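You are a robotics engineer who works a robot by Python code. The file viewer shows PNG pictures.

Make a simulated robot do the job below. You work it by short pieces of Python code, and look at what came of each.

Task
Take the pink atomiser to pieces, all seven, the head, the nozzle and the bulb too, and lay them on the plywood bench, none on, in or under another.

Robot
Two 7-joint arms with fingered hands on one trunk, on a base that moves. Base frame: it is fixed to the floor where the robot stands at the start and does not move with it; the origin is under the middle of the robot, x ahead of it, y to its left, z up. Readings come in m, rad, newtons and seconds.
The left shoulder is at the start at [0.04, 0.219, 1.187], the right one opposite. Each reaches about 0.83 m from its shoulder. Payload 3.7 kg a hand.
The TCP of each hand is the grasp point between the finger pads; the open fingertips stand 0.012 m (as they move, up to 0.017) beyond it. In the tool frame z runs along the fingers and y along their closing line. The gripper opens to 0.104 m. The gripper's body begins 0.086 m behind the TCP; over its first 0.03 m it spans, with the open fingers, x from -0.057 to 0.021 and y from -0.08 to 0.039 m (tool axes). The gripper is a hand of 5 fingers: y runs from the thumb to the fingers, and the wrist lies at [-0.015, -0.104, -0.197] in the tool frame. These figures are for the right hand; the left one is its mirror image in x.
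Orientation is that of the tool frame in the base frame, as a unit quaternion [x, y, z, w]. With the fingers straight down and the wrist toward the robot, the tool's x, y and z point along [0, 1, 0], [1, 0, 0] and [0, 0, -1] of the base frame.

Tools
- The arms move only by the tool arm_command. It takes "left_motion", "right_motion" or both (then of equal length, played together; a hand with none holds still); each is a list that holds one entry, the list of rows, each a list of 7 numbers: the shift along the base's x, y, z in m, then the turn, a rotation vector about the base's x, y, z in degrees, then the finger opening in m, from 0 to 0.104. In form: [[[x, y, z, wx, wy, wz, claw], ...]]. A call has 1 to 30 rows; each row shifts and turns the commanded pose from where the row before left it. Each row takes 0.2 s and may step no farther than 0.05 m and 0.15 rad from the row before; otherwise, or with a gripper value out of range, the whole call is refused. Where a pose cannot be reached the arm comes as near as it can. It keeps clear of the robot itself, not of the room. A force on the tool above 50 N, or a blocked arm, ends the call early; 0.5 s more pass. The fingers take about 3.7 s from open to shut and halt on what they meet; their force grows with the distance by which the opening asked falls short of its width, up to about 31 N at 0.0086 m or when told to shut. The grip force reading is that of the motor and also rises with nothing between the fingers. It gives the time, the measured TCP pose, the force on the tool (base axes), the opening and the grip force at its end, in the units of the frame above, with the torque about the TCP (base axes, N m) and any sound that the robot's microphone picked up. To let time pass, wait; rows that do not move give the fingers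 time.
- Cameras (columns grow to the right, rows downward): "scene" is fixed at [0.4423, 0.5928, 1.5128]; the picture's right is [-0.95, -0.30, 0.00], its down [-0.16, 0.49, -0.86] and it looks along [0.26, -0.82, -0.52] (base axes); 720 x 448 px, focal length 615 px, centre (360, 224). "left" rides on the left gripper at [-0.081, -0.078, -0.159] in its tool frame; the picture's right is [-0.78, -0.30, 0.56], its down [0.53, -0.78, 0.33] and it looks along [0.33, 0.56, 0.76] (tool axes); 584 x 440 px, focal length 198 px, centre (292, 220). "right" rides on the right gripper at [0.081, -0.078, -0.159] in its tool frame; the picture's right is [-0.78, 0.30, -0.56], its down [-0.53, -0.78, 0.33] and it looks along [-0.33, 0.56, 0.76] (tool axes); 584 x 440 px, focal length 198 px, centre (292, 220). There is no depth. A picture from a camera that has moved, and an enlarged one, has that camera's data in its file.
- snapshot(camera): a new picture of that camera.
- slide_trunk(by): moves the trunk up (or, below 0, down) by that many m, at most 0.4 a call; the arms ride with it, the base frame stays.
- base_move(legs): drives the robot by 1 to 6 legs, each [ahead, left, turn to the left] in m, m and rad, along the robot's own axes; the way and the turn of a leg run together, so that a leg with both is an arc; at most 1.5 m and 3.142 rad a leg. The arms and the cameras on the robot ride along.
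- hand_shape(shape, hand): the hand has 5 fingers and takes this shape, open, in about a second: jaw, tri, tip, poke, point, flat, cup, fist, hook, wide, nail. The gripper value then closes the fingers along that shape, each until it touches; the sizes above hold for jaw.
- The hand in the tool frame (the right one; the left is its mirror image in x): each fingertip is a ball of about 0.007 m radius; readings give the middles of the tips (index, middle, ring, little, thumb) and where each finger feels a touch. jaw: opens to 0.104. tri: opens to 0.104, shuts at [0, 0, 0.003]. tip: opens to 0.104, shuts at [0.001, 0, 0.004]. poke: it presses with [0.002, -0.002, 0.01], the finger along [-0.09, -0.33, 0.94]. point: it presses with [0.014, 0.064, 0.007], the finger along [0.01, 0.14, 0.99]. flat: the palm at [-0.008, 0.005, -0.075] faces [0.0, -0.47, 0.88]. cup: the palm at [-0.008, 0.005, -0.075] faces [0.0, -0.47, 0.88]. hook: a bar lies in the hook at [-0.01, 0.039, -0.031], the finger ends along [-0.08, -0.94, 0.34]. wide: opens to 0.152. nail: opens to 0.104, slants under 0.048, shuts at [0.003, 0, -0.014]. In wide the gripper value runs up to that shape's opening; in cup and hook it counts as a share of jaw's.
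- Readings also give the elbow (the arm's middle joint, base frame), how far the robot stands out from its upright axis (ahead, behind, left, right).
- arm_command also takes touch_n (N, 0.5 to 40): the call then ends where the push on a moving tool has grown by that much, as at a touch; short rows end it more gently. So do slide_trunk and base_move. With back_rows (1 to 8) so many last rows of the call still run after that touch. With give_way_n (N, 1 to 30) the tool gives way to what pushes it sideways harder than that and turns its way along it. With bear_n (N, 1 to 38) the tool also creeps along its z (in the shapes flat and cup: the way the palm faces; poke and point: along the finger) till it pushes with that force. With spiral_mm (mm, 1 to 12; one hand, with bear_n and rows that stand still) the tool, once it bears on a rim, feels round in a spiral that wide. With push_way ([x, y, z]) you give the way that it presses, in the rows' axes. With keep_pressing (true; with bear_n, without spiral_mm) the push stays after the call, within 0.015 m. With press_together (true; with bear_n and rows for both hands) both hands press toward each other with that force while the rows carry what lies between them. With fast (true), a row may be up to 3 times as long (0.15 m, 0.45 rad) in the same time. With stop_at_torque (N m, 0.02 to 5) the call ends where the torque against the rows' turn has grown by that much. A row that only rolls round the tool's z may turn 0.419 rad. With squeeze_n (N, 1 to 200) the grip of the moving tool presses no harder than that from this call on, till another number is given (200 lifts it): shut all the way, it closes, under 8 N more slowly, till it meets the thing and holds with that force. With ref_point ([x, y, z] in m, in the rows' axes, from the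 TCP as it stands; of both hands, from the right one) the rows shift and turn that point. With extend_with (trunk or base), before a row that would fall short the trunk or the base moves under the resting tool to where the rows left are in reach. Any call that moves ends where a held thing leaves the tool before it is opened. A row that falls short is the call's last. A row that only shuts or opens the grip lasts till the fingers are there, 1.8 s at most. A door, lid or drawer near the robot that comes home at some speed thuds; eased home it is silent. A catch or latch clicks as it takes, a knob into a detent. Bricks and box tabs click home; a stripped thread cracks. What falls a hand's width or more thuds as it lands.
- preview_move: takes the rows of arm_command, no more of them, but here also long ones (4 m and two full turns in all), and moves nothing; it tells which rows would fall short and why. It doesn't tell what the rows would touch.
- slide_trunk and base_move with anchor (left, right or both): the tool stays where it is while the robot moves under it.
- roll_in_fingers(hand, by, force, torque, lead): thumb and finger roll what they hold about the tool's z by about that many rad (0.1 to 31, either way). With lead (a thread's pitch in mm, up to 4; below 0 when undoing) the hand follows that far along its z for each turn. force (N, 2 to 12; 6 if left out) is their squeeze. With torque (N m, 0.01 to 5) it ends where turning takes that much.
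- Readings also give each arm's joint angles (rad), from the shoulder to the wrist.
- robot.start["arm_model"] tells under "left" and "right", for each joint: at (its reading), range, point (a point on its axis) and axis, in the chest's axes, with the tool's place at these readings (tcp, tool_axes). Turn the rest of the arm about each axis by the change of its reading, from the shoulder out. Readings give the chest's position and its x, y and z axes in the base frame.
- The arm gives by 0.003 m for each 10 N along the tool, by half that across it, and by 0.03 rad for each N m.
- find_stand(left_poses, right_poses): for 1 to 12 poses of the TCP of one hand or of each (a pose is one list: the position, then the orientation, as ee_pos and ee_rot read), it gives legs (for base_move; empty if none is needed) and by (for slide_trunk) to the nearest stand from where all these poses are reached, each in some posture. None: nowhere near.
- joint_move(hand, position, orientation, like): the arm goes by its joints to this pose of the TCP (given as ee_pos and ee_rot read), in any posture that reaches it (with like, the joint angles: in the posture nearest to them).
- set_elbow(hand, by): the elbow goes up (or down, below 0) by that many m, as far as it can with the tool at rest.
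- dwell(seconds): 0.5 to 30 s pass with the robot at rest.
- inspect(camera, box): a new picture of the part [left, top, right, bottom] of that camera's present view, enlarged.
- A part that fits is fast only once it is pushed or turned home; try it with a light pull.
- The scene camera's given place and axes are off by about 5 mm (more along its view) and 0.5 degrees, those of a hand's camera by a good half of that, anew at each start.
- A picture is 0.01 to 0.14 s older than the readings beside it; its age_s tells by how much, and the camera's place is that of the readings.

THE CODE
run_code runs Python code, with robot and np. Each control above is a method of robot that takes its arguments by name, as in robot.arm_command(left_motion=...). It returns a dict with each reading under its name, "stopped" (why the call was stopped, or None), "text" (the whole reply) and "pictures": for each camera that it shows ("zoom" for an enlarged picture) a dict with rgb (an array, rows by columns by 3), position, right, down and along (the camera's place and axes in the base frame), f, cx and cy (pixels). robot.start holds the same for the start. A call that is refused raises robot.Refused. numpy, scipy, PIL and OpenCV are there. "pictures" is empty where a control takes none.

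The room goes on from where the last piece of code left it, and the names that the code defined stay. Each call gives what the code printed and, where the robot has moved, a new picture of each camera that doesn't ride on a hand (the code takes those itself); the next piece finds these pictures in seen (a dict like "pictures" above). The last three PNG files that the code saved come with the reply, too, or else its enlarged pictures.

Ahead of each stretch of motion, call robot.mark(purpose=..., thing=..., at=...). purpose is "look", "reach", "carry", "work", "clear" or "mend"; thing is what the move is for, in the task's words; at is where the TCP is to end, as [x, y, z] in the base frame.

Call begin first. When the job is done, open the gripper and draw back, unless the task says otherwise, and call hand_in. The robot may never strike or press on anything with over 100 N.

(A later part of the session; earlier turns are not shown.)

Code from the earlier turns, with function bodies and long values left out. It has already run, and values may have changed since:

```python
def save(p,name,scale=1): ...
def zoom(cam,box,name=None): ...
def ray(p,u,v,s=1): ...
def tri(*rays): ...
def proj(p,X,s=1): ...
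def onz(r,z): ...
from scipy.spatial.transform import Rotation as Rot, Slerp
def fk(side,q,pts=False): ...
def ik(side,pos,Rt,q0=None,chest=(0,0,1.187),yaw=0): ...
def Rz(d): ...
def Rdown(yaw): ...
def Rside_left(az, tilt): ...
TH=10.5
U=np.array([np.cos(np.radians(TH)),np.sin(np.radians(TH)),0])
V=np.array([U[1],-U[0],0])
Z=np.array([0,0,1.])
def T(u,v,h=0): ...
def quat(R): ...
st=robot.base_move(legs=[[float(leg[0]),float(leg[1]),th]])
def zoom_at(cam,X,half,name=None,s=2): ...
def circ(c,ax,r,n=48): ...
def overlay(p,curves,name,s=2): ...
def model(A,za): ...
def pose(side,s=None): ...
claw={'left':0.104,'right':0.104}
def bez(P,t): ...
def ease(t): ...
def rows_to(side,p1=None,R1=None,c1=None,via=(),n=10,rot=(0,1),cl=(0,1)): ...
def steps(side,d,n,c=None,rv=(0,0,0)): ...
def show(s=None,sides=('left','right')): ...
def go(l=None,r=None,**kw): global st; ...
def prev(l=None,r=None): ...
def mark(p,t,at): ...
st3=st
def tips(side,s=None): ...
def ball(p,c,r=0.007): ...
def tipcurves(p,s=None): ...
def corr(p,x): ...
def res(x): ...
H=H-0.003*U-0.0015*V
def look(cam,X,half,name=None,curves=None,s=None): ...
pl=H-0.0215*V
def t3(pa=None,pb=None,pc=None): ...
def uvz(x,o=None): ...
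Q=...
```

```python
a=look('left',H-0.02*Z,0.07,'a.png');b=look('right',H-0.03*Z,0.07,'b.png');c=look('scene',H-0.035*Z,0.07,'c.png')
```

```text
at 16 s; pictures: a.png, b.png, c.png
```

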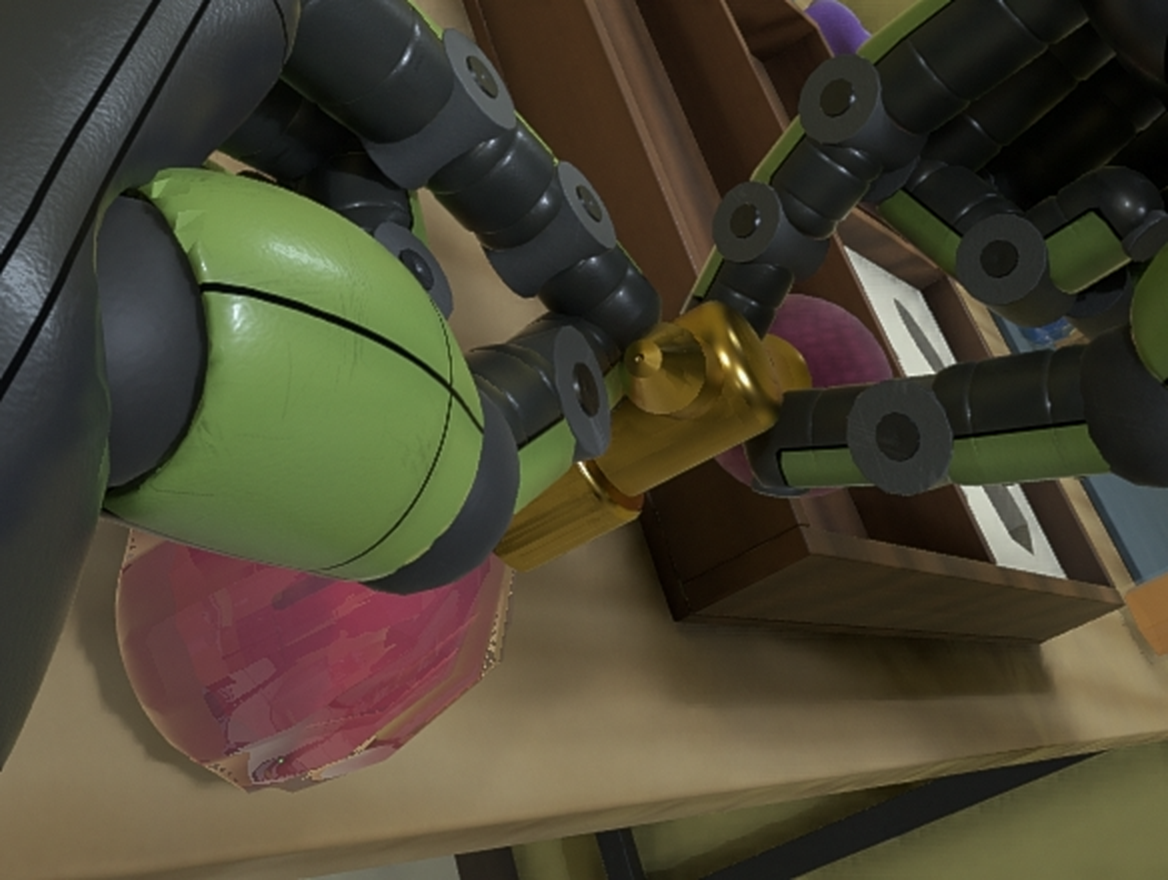

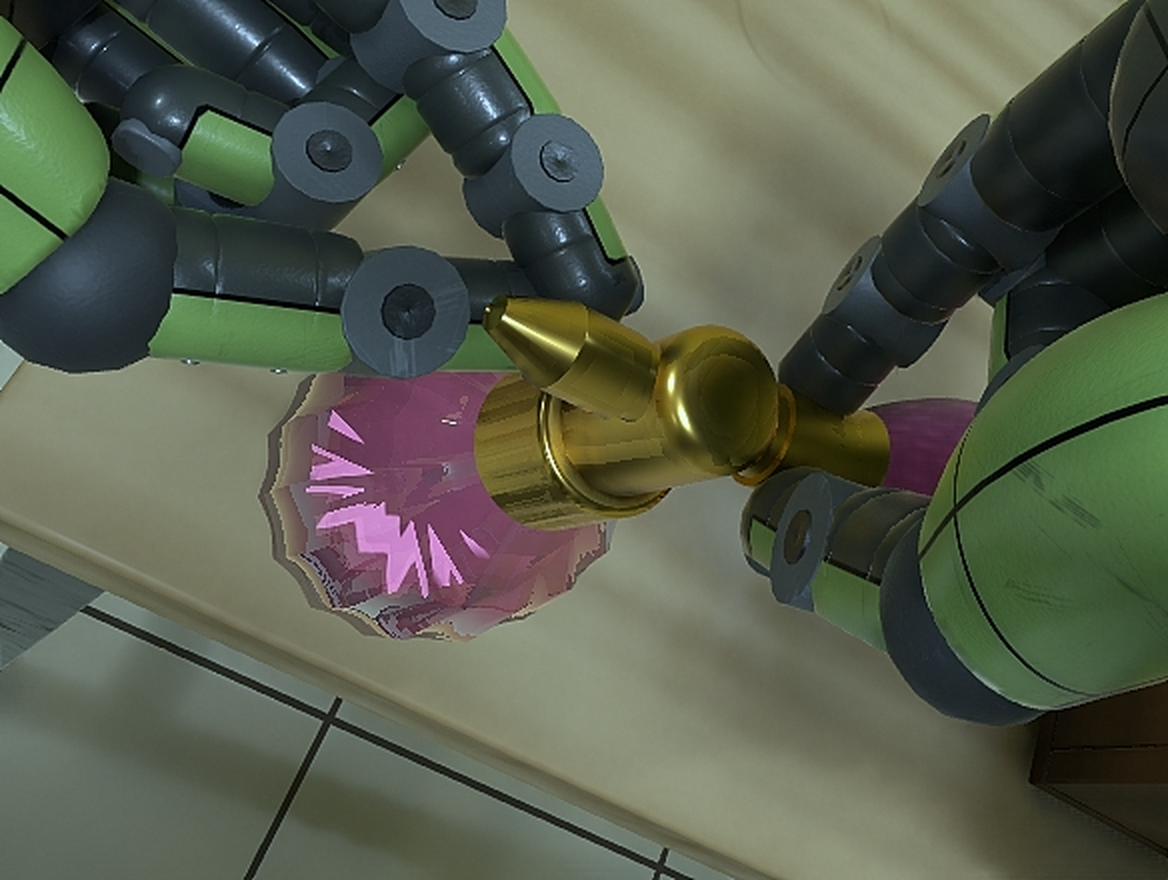

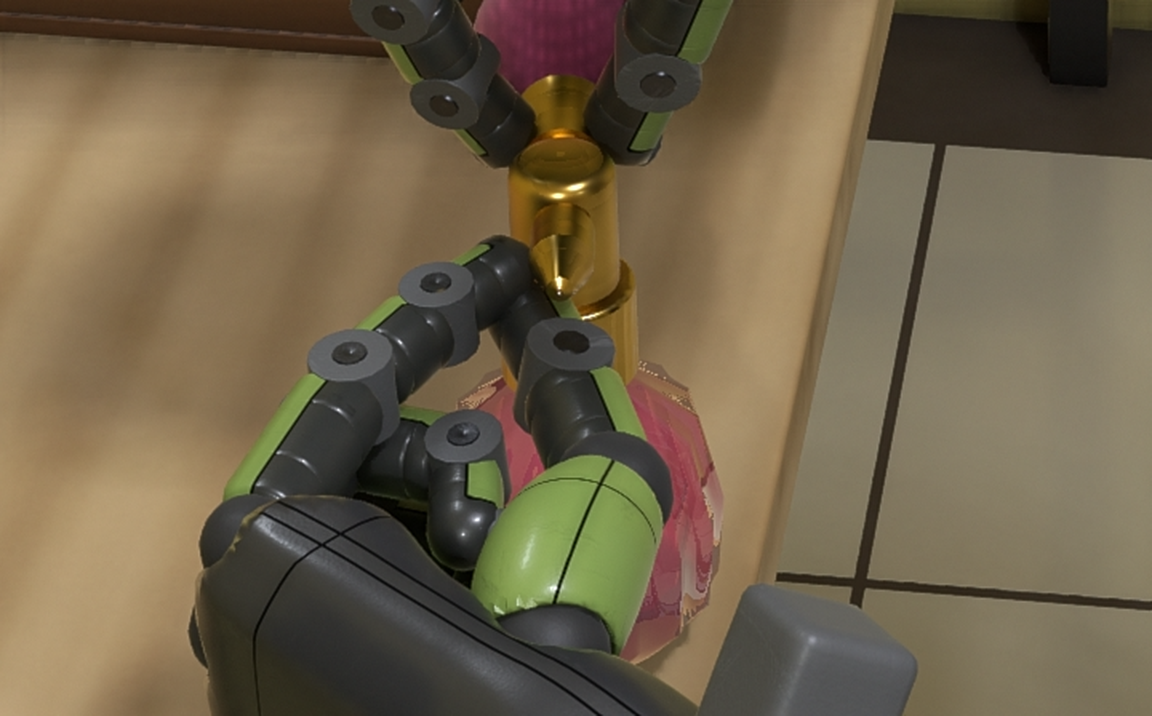

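```python
Q=dict(tip=t3((640,357),(494,313),(561,286)),cone=t3((666,371),(561,350),(563,259)),top=t3((752,358),(726,396),(562,168)),neck=t3((773,372),(858,450),(558,103)),
 cb=t3(None,(549,451),(571,368)),body=t3((312,600),(440,478),(583,510)))
for k,(x,e) in Q.items(): print(k,uvz(x).round(1),e)
ax=Q['neck'][0]-Q['tip'][0]; ax/=np.linalg.norm(ax); print('axis',ax@U,ax@V,ax[2])
up=Q['top'][0]-Q['body'][0]; print(np.linalg.norm(up)); up/=np.linalg.norm(up); print('up',up@U,up@V,up[2])
def model2(Hc,v,up):
    return [circ(Hc-0.033*v,v,0.002),circ(Hc-0.0235*v,v,0.0062),circ(Hc-0.0115*v,v,0.0062),circ(Hc+0.012*v,v,0.0072),circ(Hc+0.029*v,v,0.009),circ(Hc+0.056*v,v,0.018),
      circ(Hc+0.006*up,up,0.01),circ(Hc-0.019*up,up,0.0135),circ(Hc-0.037*up,up,0.0135),circ(Hc-0.07*up,up,0.029),circ(Hc-0.1*up,up,0.018)]
Hc=Q['tip'][0]+0.033*ax
for p,n,s in ((a,'a.png',2),(b,'b.png',2),(c,'c.png',1.6)): overlay(p,model2(Hc,ax,up),n,s)
```

```text
tip [-11.2 -30.5   7.9] [1.9, 1.3, 0.8]
cone [ -9.8 -20.1   5.6] [1.5, 1.4, 0.2]
top [-5.3  1.9  9.5] [1.5, 1.2, 0.6]
neck [ 1.3 27.6  3. ] [1.2, 0.8, 0.5]
cb [ -6.3  -2.6 -38.8] [0.6, 0.6]
body [ -7.6  -9.1 -72.1] [1.3, 0.7, 1.4]
axis 0.20951122453940013 0.9743545645033886 -0.08208671892220401
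0.08245683550200943
up 0.028140074939505797 0.13265741819204577 0.9907624062210978
at 16 s; pictures: a.png, b.png, c.png
```

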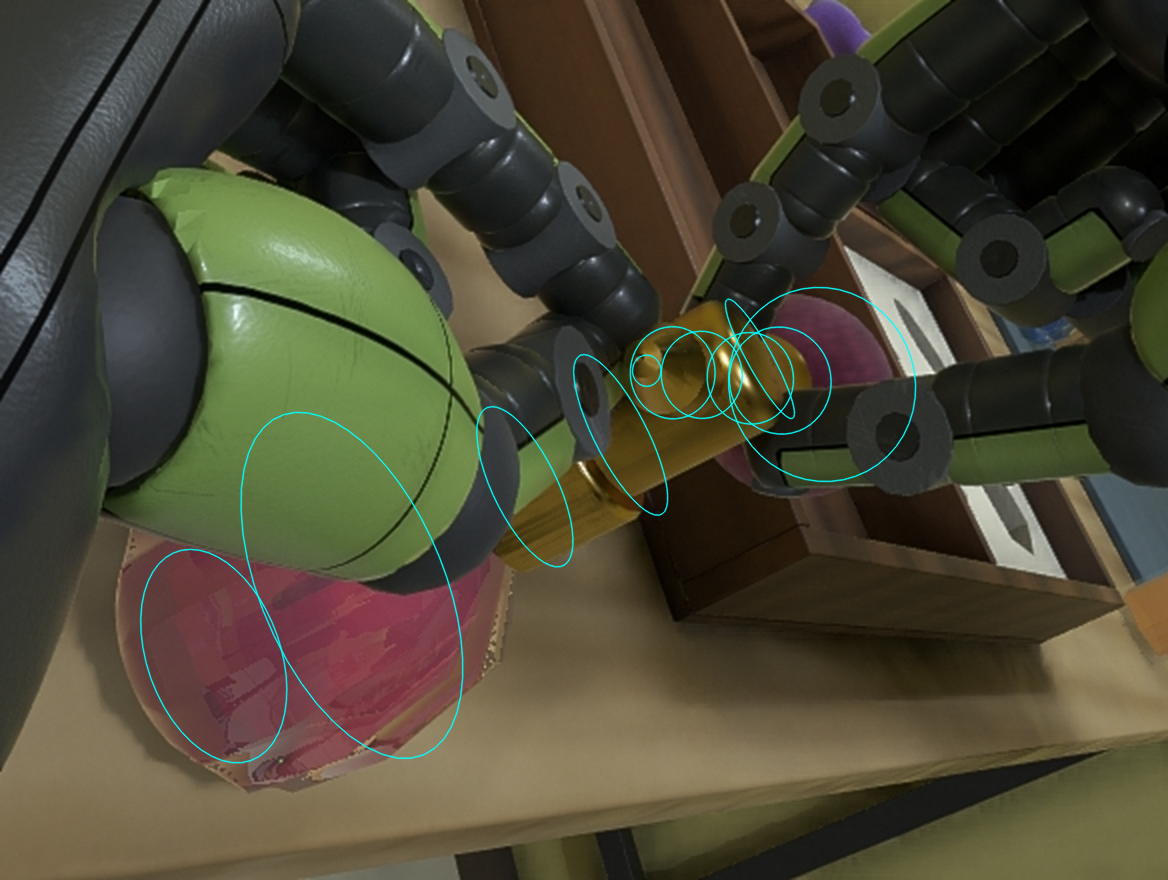

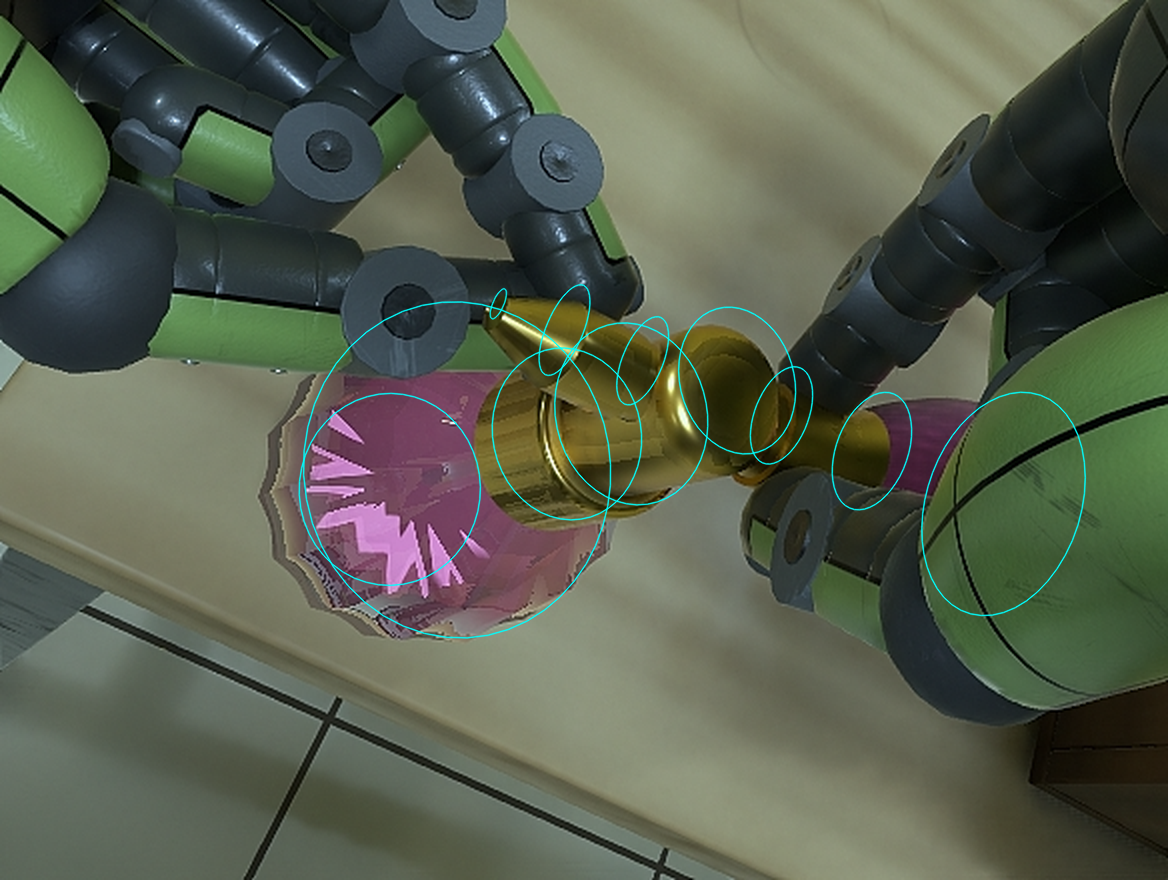

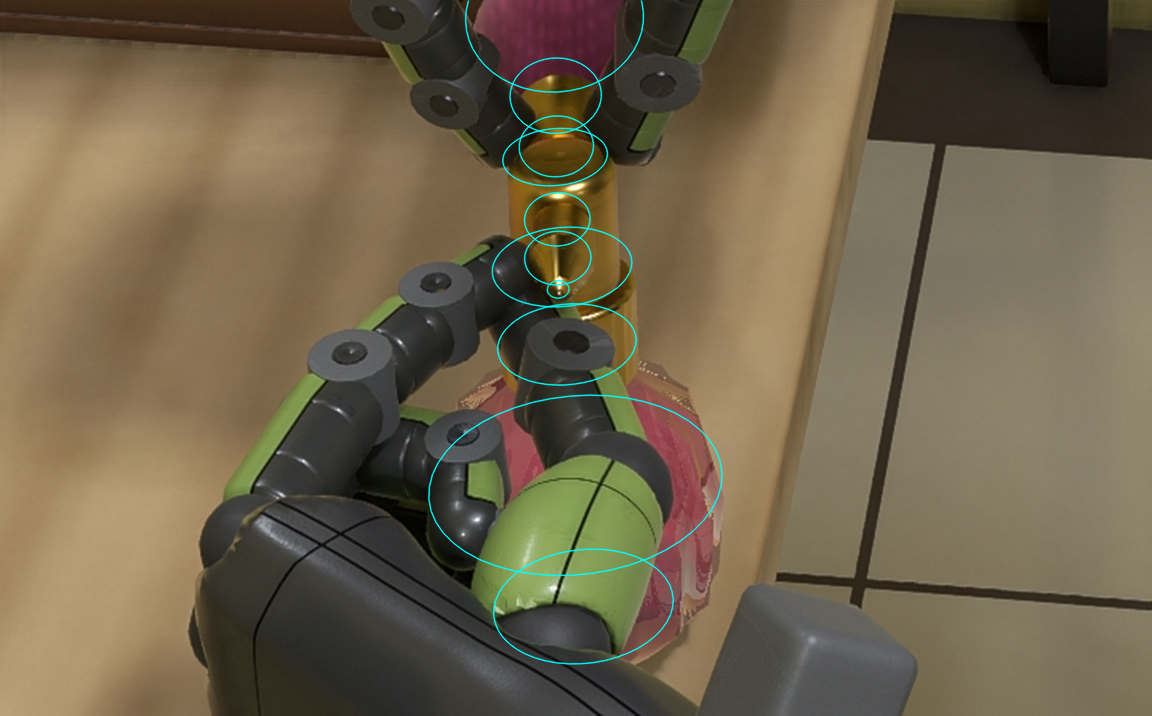

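```python
def Rax(ax,deg): return Rot.from_rotvec(np.array(ax)/np.linalg.norm(ax)*np.radians(deg)).as_matrix()
V2=Rz(12)@V; U2=Rz(12)@U
RL2=Rax(V2,40)@Rside_left(TH+12-90,60)
p0=pose('left')[0]
pl=H-0.045*U-0.075*V+0.03*Z
l=rows_to('left',pl,RL2,0.03,via=[p0-0.08*V,p0-0.085*V-0.02*U+0.01*Z],n=16,rot=(0.2,1),cl=(0.3,0.8))
r=steps('right',[0,0,0],5)+steps('right',-0.0125*V-0.0025*U+0.0003*Z,8)+steps('right',[0,0,0],3)
prev(l,r)
q,e,P=ik('left',pl,RL2,q0=st['left_joint angles'],chest=st['chest position'],yaw=0.192);print(q,e,P[3],P[5])
```

```text
left hand would fall short: row 14, 15, 16 (row 14: joint 5, 7 at its end (1 is at the shoulder); short by 0.006 m and 0.105 rad; another posture of the arm reaches the last pose; with extend_with the robot looks for a place from which the rows are in reach)
left fingertips at the last pose, as now bent (base frame): [[0.671, 0.042, 0.948], [0.629, 0.065, 0.978], [0.62, 0.081, 0.974], [0.615, 0.092, 0.973], [0.666, 0.047, 0.943]]
right fingertips at the last pose, as now bent (base frame): [[0.739, -0.026, 0.922], [0.728, -0.037, 0.984], [0.729, -0.055, 0.991], [0.729, -0.067, 0.995], [0.717, -0.034, 0.923]]
[-0.3048  0.0393 -0.228   2.3491 -2.8123  0.6088 -2.952 ] 0.23184973039857865 [0.197  0.1339 0.8774] [0.4665 0.1276 0.9934]
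at 16 s; pictures: scene
```

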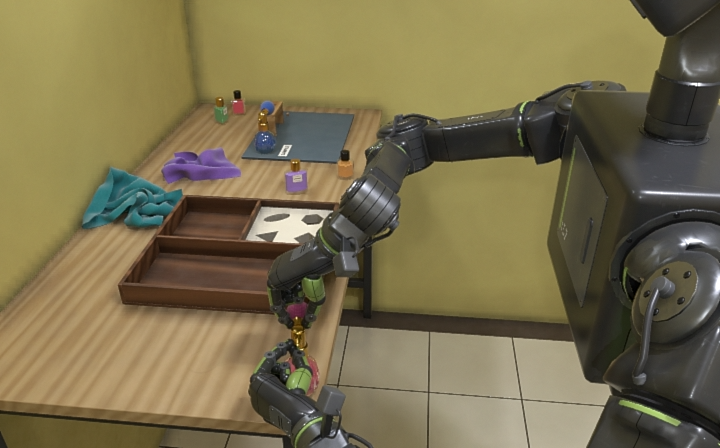

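```python
SP=np.array([[0.086,-0.086,-0.17,0.03],[0.045,-0.085,-0.18,0.025],[-0.015,-0.068,-0.149,0.05],[-0.015,-0.104,-0.197,0.06],[-0.015,-0.02,-0.11,0.04],[-0.015,0.015,-0.085,0.04]])
def spheres(side,p,R_,P=None):
    s=SP.copy()
    if side=='left': s[:,0]*=-1
    s[:,:3]=s[:,:3]@R_.T+p
    if P is not None: s=np.r_[s,[[*(P[5]+(P[3]-P[5])*t),0.05] for t in (.25,.5,.75,1)]]
    return s
def gap(sl,sr):
    D=np.linalg.norm(sl[:,None,:3]-sr[None,:,:3],axis=2)-sl[:,None,3]-sr[None,:,3]
    return round(float(D.min()),3),tuple(int(i) for i in np.unravel_index(D.argmin(),D.shape))
def IK(side,p,R_): return ik(side,p,R_,q0=st[side+'_joint angles'],chest=st['chest position'],yaw=0.192)
H2=H-0.008*U-0.013*V
for yaw in (0,12):
  v=Rz(yaw)@V
  for tau,rl,rr in [(0,0,0),(35,0,-20),(35,15,-10),(35,25,0),(40,20,-15),(45,20,-15),(45,30,0),(45,15,-25),(55,20,-20)]:
    Ra=Rax(v,rl)@Rside_left(TH+yaw-90,tau); Rb=Rax(v,rr)@Rdown(TH+yaw)
    pa=H2-0.018*v-0.003*Ra[:,2]; pb=H2+0.02*v-0.003*Rb[:,2]
    q,e,P=IK('left',pa-0.03*v,Ra); q2,e2,P2=IK('right',pb,Rb)
    print(yaw,tau,rl,rr,q.round(2),round(e,3),q2.round(2),round(e2,3),gap(spheres('left',pa,Ra,P),spheres('right',pb,Rb,P2)))
```

```text
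0 0 0 0 [ 0.65  0.87 -1.34  1.77 -2.18 -0.35 -1.64] 0.0 [ 1.18  0.44 -1.39  2.03 -2.53  1.68 -1.69] 0.0 (0.092, (0, 0))
0 35 0 -20 [ 0.67  0.87 -1.07  2.06 -2.5   0.55 -1.58] 0.0 [ 1.2   0.38 -1.26  1.77 -2.17  1.71 -1.89] 0.0 (0.021, (0, 0))
0 35 15 -10 [ 0.37  0.79 -0.83  2.08 -2.74  0.43 -1.74] 0.0 [ 1.2   0.42 -1.32  1.91 -2.33  1.68 -1.78] 0.0 (0.035, (0, 0))
0 35 25 0 [ 0.21  0.71 -0.7   2.06 -2.8   0.31 -1.95] 0.0 [ 1.18  0.44 -1.39  2.03 -2.53  1.68 -1.69] 0.0 (0.035, (0, 0))
0 40 20 -15 [ 0.27  0.72 -0.72  2.12 -2.81  0.51 -1.89] 0.0 [ 1.2   0.4  -1.29  1.85 -2.25  1.69 -1.83] 0.0 (0.059, (0, 0))
0 45 20 -15 [ 0.23  0.64 -0.65  2.16 -2.81  0.67 -2.01] 0.001 [ 1.2   0.4  -1.29  1.85 -2.25  1.69 -1.83] 0.0 (0.055, (5, 5))
0 45 30 0 [ 0.05  0.5  -0.5   2.14 -2.81  0.51 -2.31] 0.001 [ 1.18  0.44 -1.39  2.03 -2.53  1.68 -1.69] 0.0 (0.039, (0, 0))
0 45 15 -25 [ 0.41  0.75 -0.82  2.16 -2.81  0.7  -1.78] 0.0 [ 1.2   0.36 -1.23  1.69 -2.1   1.73 -1.94] 0.0 (0.057, (5, 5))
0 55 20 -20 [ 0.02  0.09 -0.26  2.22 -2.81  1.08 -2.7 ] 0.005 [ 1.2   0.38 -1.26  1.77 -2.17  1.71 -1.89] 0.0 (0.047, (5, 5))
12 0 0 0 [ 0.46  0.85 -1.22  1.93 -1.46 -0.4  -2.48] 0.001 [ 1.19  0.51 -1.39  2.04 -2.48  1.51 -1.89] 0.0 (0.092, (0, 0))
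12 35 0 -20 [ 0.32  0.69 -0.74  2.2  -2.81  0.84 -1.5 ] 0.001 [ 1.21  0.39 -1.27  1.75 -2.13  1.63 -2.11] 0.0 (0.021, (0, 0))
12 35 15 -10 [-0.06  0.32 -0.37  2.2  -2.81  0.74 -2.19] 0.001 [ 1.21  0.46 -1.32  1.91 -2.28  1.56 -2.  ] 0.0 (0.035, (0, 0))
12 35 25 0 [-0.13  0.27 -0.35  2.17 -2.81  0.54 -2.39] 0.001 [ 1.19  0.51 -1.39  2.04 -2.48  1.51 -1.89] 0.0 (0.035, (0, 0))
12 40 20 -15 [-0.14  0.07 -0.25  2.23 -2.81  0.81 -2.56] 0.001 [ 1.21  0.43 -1.29  1.83 -2.2   1.59 -2.05] 0.0 (0.059, (0, 0))
12 45 20 -15 [-0.19 -0.27 -0.1   2.25 -2.81  0.98 -2.95] 0.012 [ 1.21  0.43 -1.29  1.83 -2.2   1.59 -2.05] 0.0 (0.055, (5, 5))
12 45 30 0 [-0.24 -0.1  -0.2   2.23 -2.81  0.69 -2.92] 0.001 [ 1.19  0.51 -1.39  2.04 -2.48  1.51 -1.89] 0.0 (0.039, (0, 0))
12 45 15 -25 [-0.14 -0.33 -0.04  2.25 -2.81  1.11 -2.95] 0.03 [ 1.21  0.36 -1.24  1.66 -2.07  1.68 -2.16] 0.0 (0.057, (5, 5))
12 55 20 -20 [-0.15 -0.2  -0.11  2.25 -2.81  1.02 -2.95] 0.162 [ 1.21  0.39 -1.27  1.75 -2.13  1.63 -2.11] 0.0 (0.047, (5, 5))
at 16 s; pictures: none, as the robot has not moved
```

```python
RL2=Rax(V,15)@Rside_left(TH-90,40)
p0=pose('left')[0]
pl=H-0.012*U-0.075*V+0.028*Z
l=rows_to('left',pl,RL2,0.028,via=[p0-0.06*V,p0-0.065*V+0.01*Z],n=14,rot=(0.25,1),cl=(0.3,0.8))
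r=steps('right',[0,0,0],4)+steps('right',-0.004*V-0.003*U,4,rv=(0,0,-10))+steps('right',-0.009*V-0.001*U+0.0003*Z,6,rv=(0,0,-2))
p=prev(l,r)
if 'every row' in p['text']:
    mark('mend','pink atomiser',pose('right')[0]-0.013*V-0.004*U)
    go(l,r)
    a=look('left',H-0.02*Z-0.01*V,0.07,'a.png');b=look('right',H-0.03*Z-0.01*V,0.07,'b.png');c=look('scene',H-0.035*Z-0.01*V,0.07,'c.png')
```

```text
every row is in reach
left fingertips at the last pose, as now bent (base frame): [[0.703, 0.047, 0.947], [0.684, 0.095, 0.972], [0.679, 0.11, 0.963], [0.677, 0.122, 0.958], [0.697, 0.052, 0.941]]
right fingertips at the last pose, as now bent (base frame): [[0.738, -0.029, 0.922], [0.725, -0.038, 0.984], [0.722, -0.055, 0.991], [0.72, -0.067, 0.995], [0.715, -0.032, 0.923]]
t 16.7 stopped: stopped in row 2 (left hand): the held thing left the tool; the commanded pose is now the measured one
  left [0.7232, 0.0137, 0.9191] [0.452, 0.544, -0.45, 0.545] F [0.8, 1.0, 0.3] T [0.04, 0.01, 0.03] w 0.0001 g 16.3 tips [-0.0012, 0.0032, 0.0044] [0.0029, -0.0048, 0.0021] q [0.621, 0.777, -1.281, 1.751, -2.133, -0.279, -1.733]
  right [0.7317, -0.0403, 0.9243] [0.64, 0.769, -0.002, 0.0] F [-0.4, 0.5, 2.0] T [0.0, 0.01, 0.0] w 0.01 g 19.5 tips [0.0014, 0.0107, 0.004] [-0.0011, -0.012, 0.0018] q [1.189, 0.48, -1.375, 2.042, -2.519, 1.665, -1.716]
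  * right_touch [[-0.0003, 0.007, 0.0066], None, None, None, [-0.0012, -0.0075, 0.0034]]
  * left joints allow a turn about the tool's z of [2.269, -6.283]
  * right joints allow a turn about the tool's z of [4.887, -1.047]
  * stopped in row 2 (left hand) the held thing left the tool; the commanded pose is now the measured one
at 17 s; pictures: scene, a.png, b.png, c.png
```

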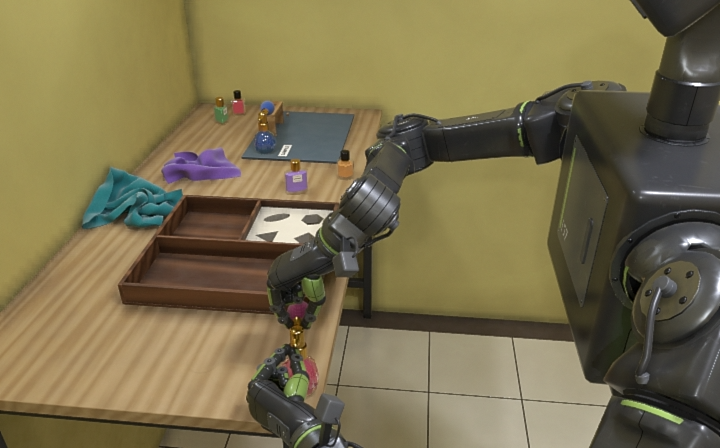

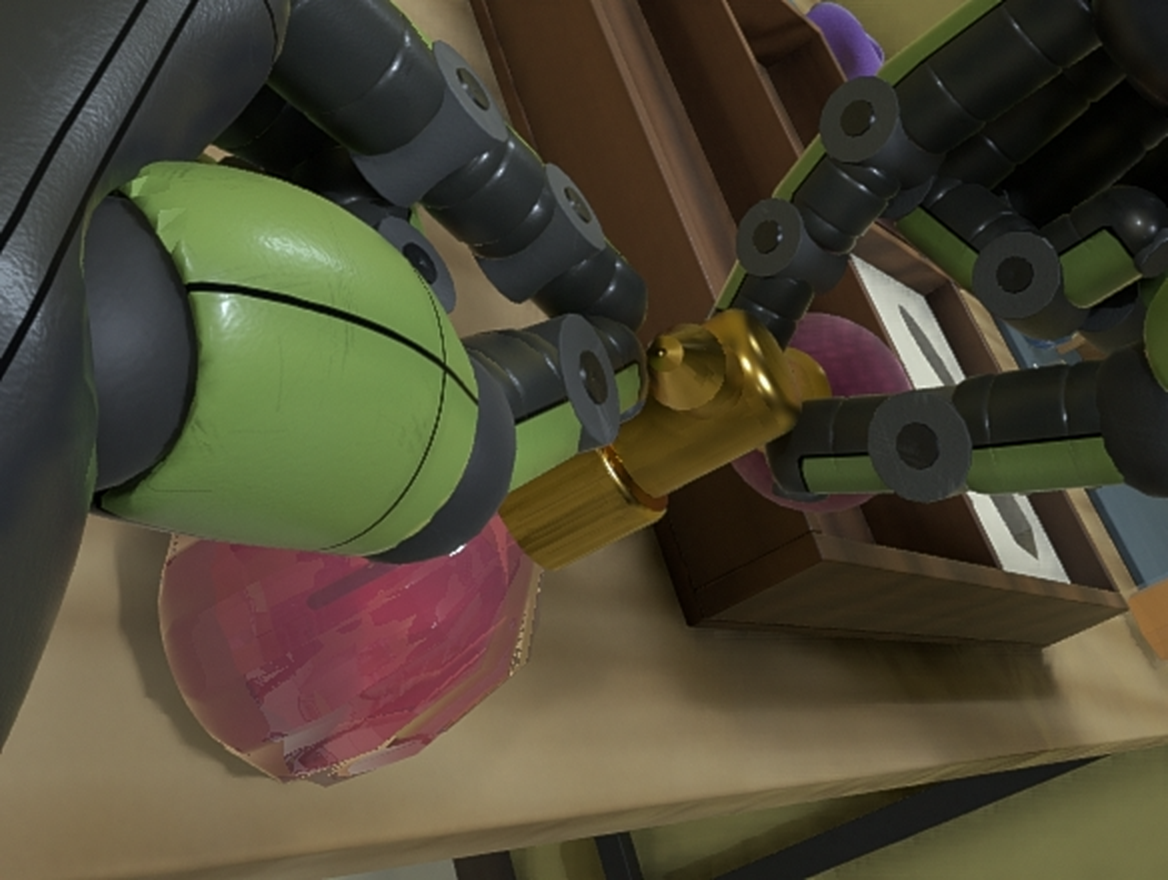

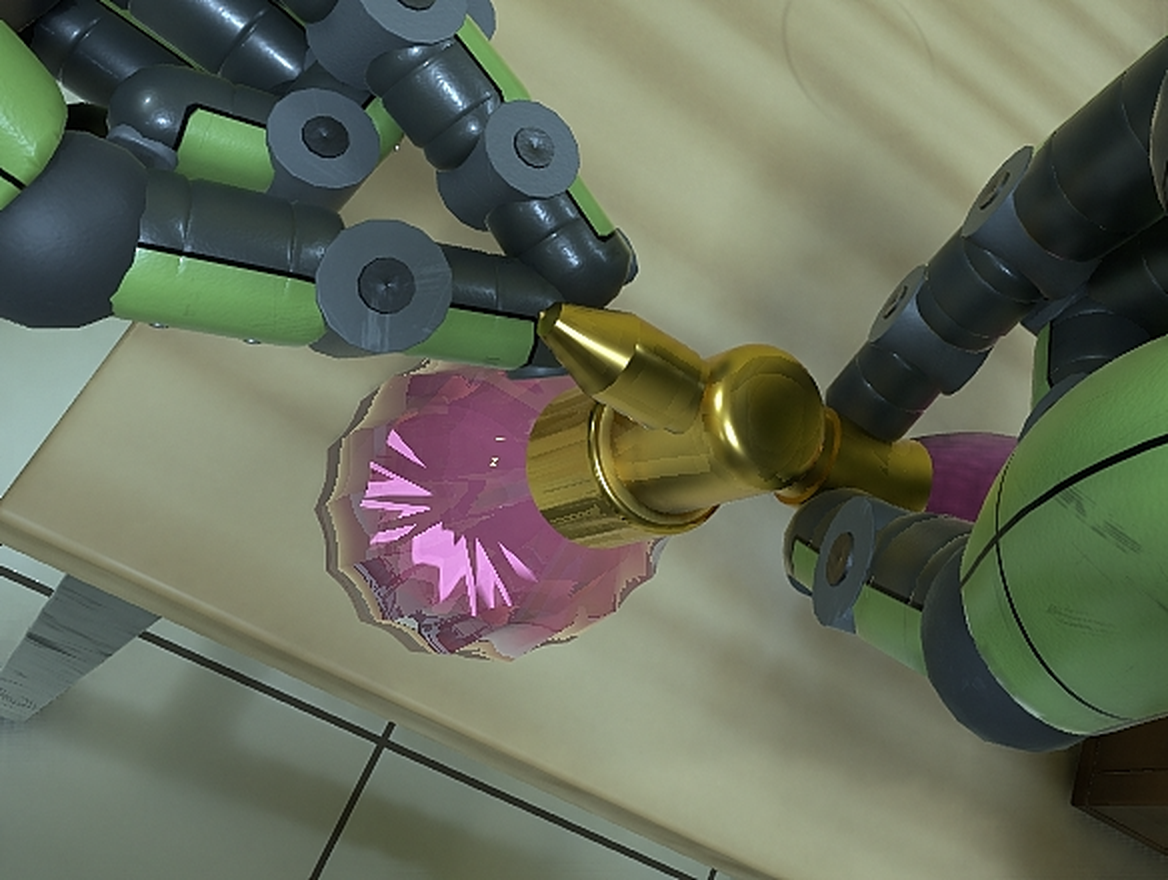

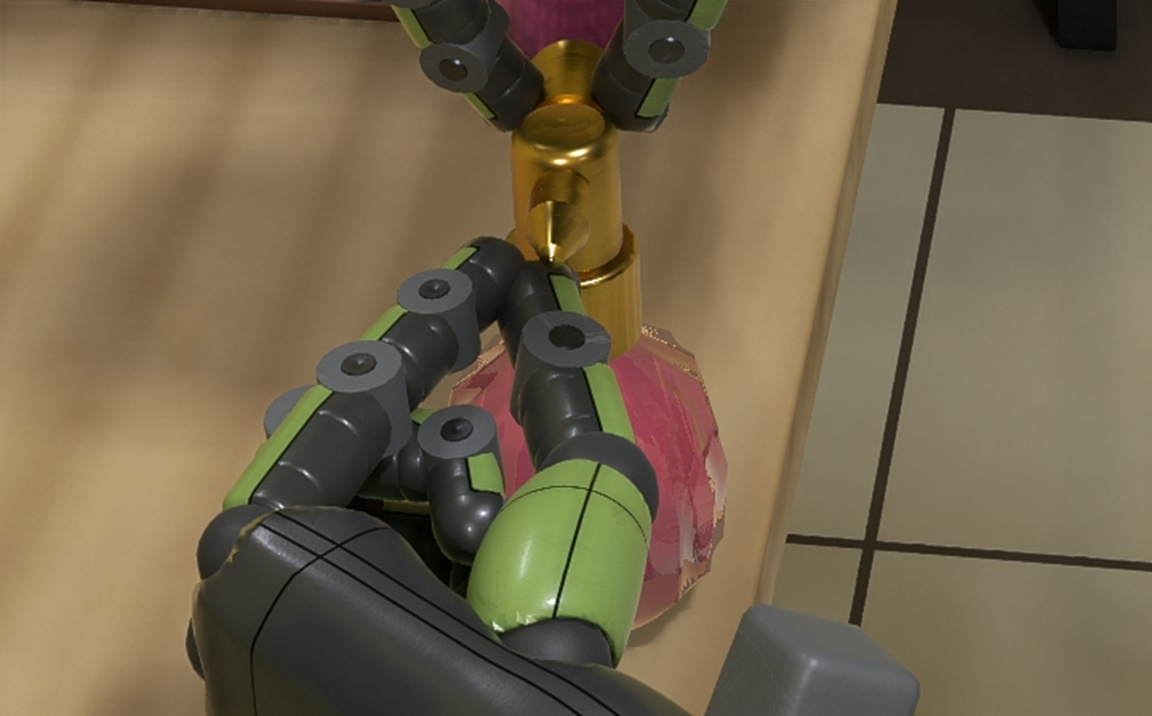

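```python
claw['left']=0.0
p0=pose('left')[0]
l=rows_to('left',pl,RL2,0.028,via=[p0-0.047*V,p0-0.052*V+0.01*Z],n=13,rot=(0.2,1),cl=(0.25,0.8))
r=steps('right',[0,0,0],3)+steps('right',-0.004*V-0.003*U,4,rv=(0,0,-8))+steps('right',-0.0085*V-0.001*U+0.0003*Z,6,rv=(0,0,-2))
mark('mend','pink atomiser',pose('right')[0]-0.0125*V-0.004*U)
go(l,r)
a=look('left',H-0.02*Z-0.01*V,0.07,'a.png');b=look('right',H-0.03*Z-0.01*V,0.07,'b.png');c=look('scene',H-0.035*Z-0.01*V,0.07,'c.png')
```

```text
t 19.8 stopped: None
  left [0.7034, 0.0499, 0.9456] [0.617, 0.655, -0.178, 0.398] F [-0.6, 0.1, 0.1] T [0.01, 0.0, -0.01] w 0.028 g 0.1 tips [0.0001, 0.0211, 0.0033] [-0.0002, -0.0223, 0.0029] q [0.311, 0.75, -0.656, 2.194, -2.627, 0.66, -1.925]
  right [0.7291, -0.0319, 0.9258] [0.705, 0.709, 0.0, 0.002] F [1.1, 0.1, 2.6] T [0.0, -0.03, -0.02] w 0.0096 g 20.0 tips [0.0014, 0.0107, 0.004] [0.0011, -0.0107, 0.0016] q [1.363, 0.398, -1.566, 1.998, -2.416, 1.71, -1.408]
  * right_touch [[0.0014, 0.0077, 0.0048], None, None, None, [0.0008, -0.007, 0.0036]]
  * left joints allow a turn about the tool's z of [2.269, -5.934]
  * right joints allow a turn about the tool's z of [4.712, -1.222]
at 20 s; pictures: scene, a.png, b.png, c.png
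```

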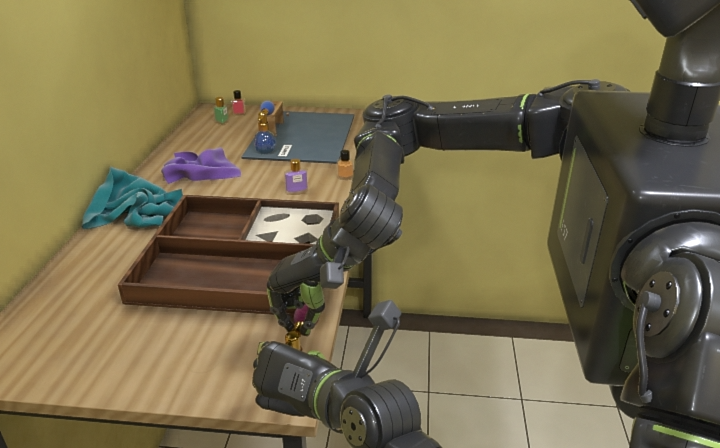

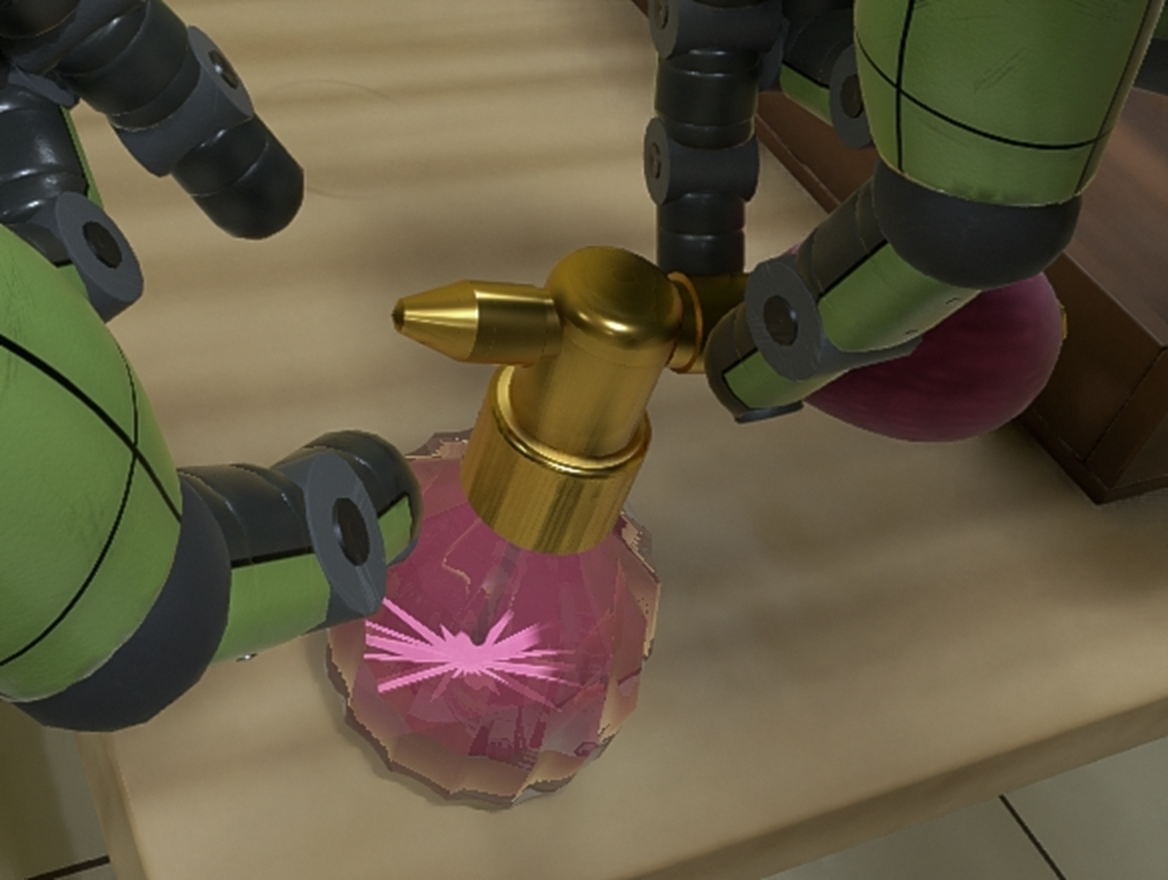

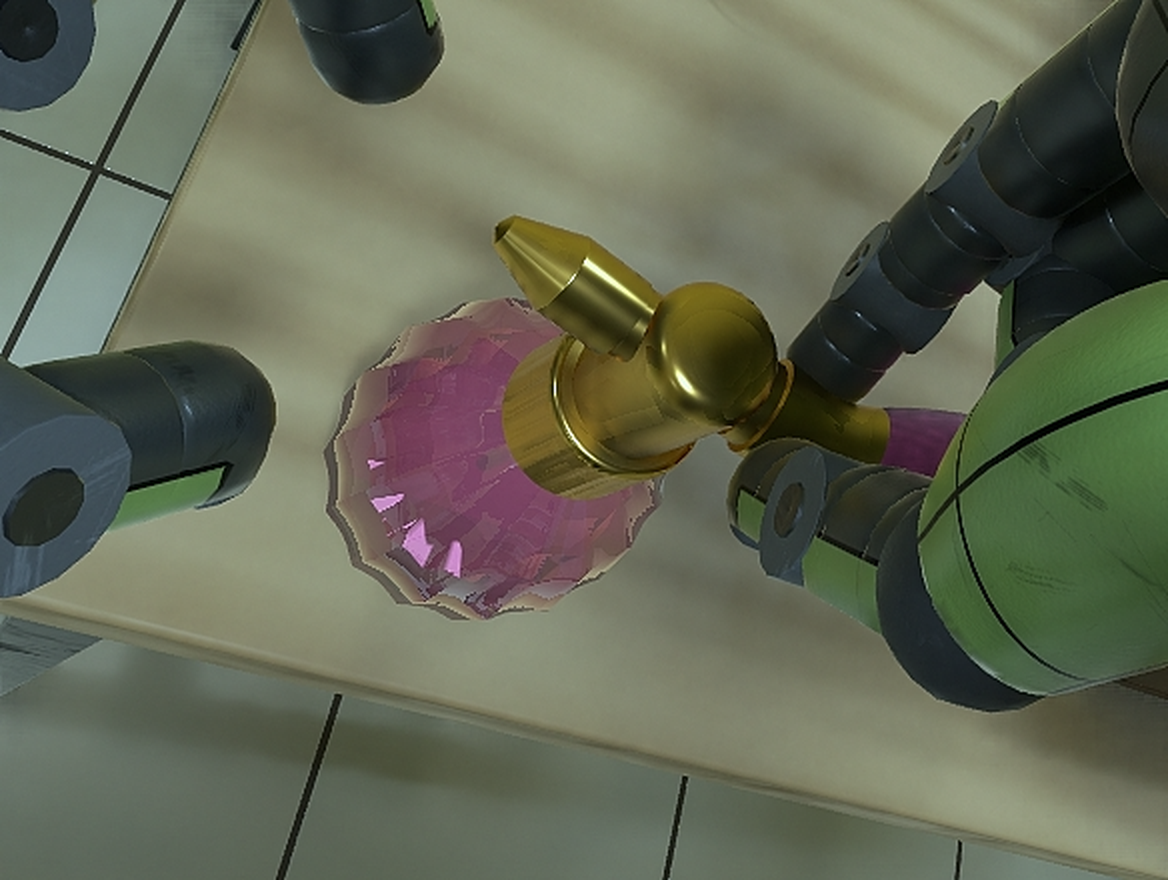

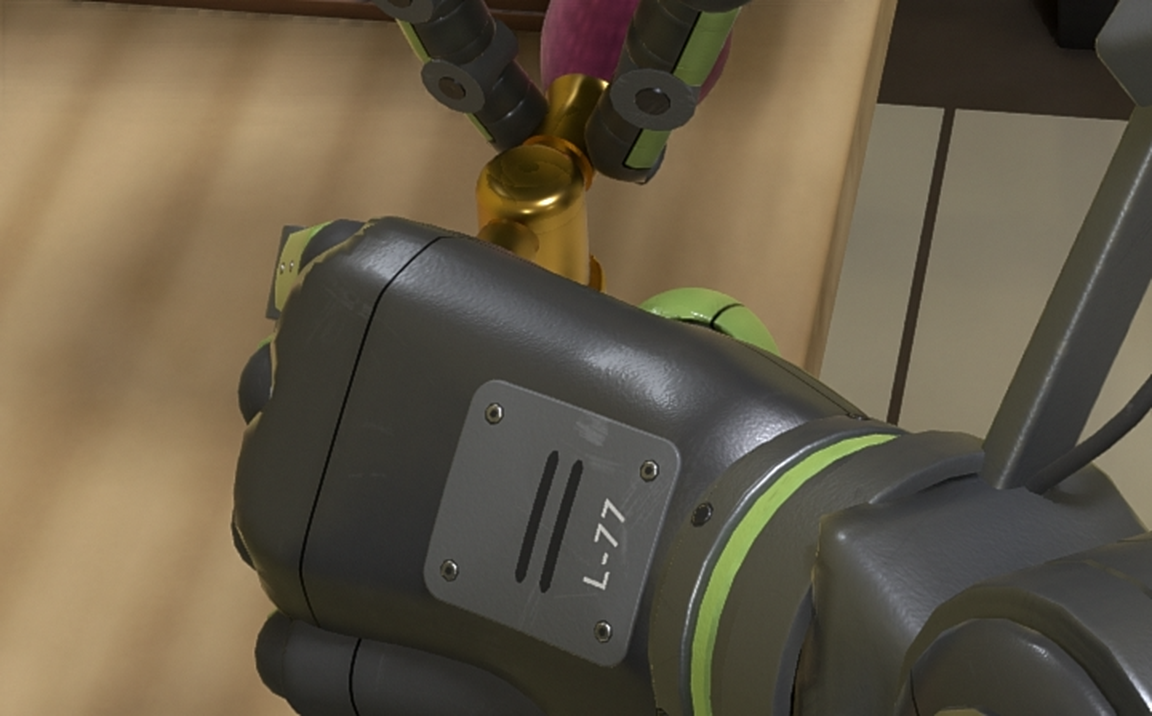

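```python
Q=dict(tip=t3((399,317),(503,233)),cone=t3((469,321),(560,274)),top=t3((616,285),(712,341),(530,178)),fer=t3((683,323),(760,406)),
 cb=t3((545,490),(580,415)),body=t3((493,620),(494,458)),li=t3((251,187),(377,37)),lt=t3((356,497),(196,420)),rt=t3((760,358),(785,492),(622,142)),ri=t3((701,245),(832,357),(511,114)))
for k,(x,e) in Q.items(): print(k,uvz(x).round(1),e)
for h in ('left','right'): print(h,[uvz(tips(h)[i]).round(1) for i in (0,4)])
ax=Q['fer'][0]-Q['tip'][0]; ax/=np.linalg.norm(ax); print('axis',ax@U,ax@V,ax[2])
up=Q['top'][0]-Q['body'][0]; print(np.linalg.norm(up)); up/=np.linalg.norm(up); print('up',up@U,up@V,up[2])
def fkpose(side,s=None):
    s=s or st; p,R_=fk(side,s[side+'_joint angles']); Rc=np.array(s['chest axes']).T
    return Rc@p+np.array(s['chest position']),Rc@R_
for h in ('left','right'): print(h,uvz(fkpose(h)[0],pose(h)[0]),uvz(fkpose(h,st3)[0],pose(h,st3)[0]))
```

```text
tip [  7.  -43.5   2.9] [1.0, 1.0]
cone [  3.7 -34.3   3.8] [0.3, 0.3]
top [ -0.2 -13.5  10.6] [0.4, 0.2, 0.4]
fer [-3.2 -0.5  3.2] [0.3, 0.3]
cb [  1.  -10.6 -38.3] [0.1, 0.1]
body [ -0.  -11.7 -73.1] [0.1, 0.1]
li [ 10.1 -70.3  29.8] [0.8, 0.8]
lt [-32.9 -71.4  19.6] [0.8, 0.8]
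rt [-14.4   4.8   5.3] [0.6, 0.5, 0.6]
ri [7.5 8.1 7. ] [0.8, 1.1, 0.7]
left [array([  9. , -72.1,  30.1]), array([-33.1, -72.3,  19.4])]
right [array([ 9.2, 11. ,  3. ]), array([-12. ,   7.5,   5.4])]
axis -0.23216536207283972 0.97264885682099 0.007310675646518611
0.08366100847959666
up -0.002586838552734547 -0.020963510536948775 0.9997768948581824
left [-2.162   0.618   1.7843] [-2.8259  0.4363  1.7437]
right [-3.6771 -1.3218  0.5087] [-1.6587 -0.1314  2.5837]
at 20 s; pictures: none, as the robot has not moved
```

```python
YA=-11.5; v=Rz(YA)@V; u=Rz(YA)@U
Hn=H-0.0003*U-0.0120*V+0.003*Z
RL2=Rax(v,23)@Rside_left(TH+YA-90,42); RR2=Rax(v,-10)@Rdown(TH+YA)
pl=Hn-0.0178*v-RL2@np.array([0,-0.0008,0.004]); pr=Hn+0.0195*v-RR2@np.array([0.0007,-0.0003,0.0035])
q,e,P=IK('left',pl,RL2); q2,e2,P2=IK('right',pr,RR2); print(q,e,q2,e2,gap(spheres('left',pl,RL2,P),spheres('right',pr,RR2,P2)))
print(uvz(pr,pose('right')[0]))
pr=pr-0.0012*Z
l=rows_to('left',pl,RL2,0.022,via=[pl-0.025*RL2[:,2]],n=9)
claw['right']=0.023
r=steps('right',[0,0,0],3,0.023)+rows_to('right',pr,RR2,0.023,n=6)
mark('mend','nozzle and bulb',pl)
go(l,r)
a=look('left',Hn,0.04,'a.png');b=look('right',Hn,0.04,'b.png');c=look('scene',Hn,0.04,'c.png')
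```

```text
[ 0.4984  0.7227 -0.9048  1.984  -2.5031  0.3856 -2.1537] 0.00017424223355074305 [ 1.3529  0.3991 -1.4846  1.8811 -2.2305  1.6736 -1.5037] 3.951508413257897e-05 (0.051, (0, 0))
[-1.823  -2.5345 -0.6053]
t 22.1 stopped: None
  left [0.7259, 0.0108, 0.9244] [0.696, 0.569, -0.157, 0.409] F [0.5, 0.5, 0.0] T [0.01, 0.01, 0.03] w 0.0225 g 0.1 tips [-0.0013, 0.0199, 0.004] [0.0004, -0.0194, 0.0033] q [0.483, 0.717, -0.888, 1.993, -2.498, 0.393, -2.176]
  right [0.7246, -0.0268, 0.9221] [0.709, 0.699, -0.062, -0.062] F [-0.2, 0.0, -0.5] T [0.0, -0.01, -0.01] w 0.0245 g 0.0 tips [0.0, 0.0186, 0.0039] [0.0003, -0.0203, 0.0026] q [1.354, 0.393, -1.494, 1.895, -2.234, 1.677, -1.487]
  * left joints allow a turn about the tool's z of [2.094, -6.109]
  * right joints allow a turn about the tool's z of [5.061, -1.222]
at 22 s; pictures: scene, a.png, b.png, c.png
```

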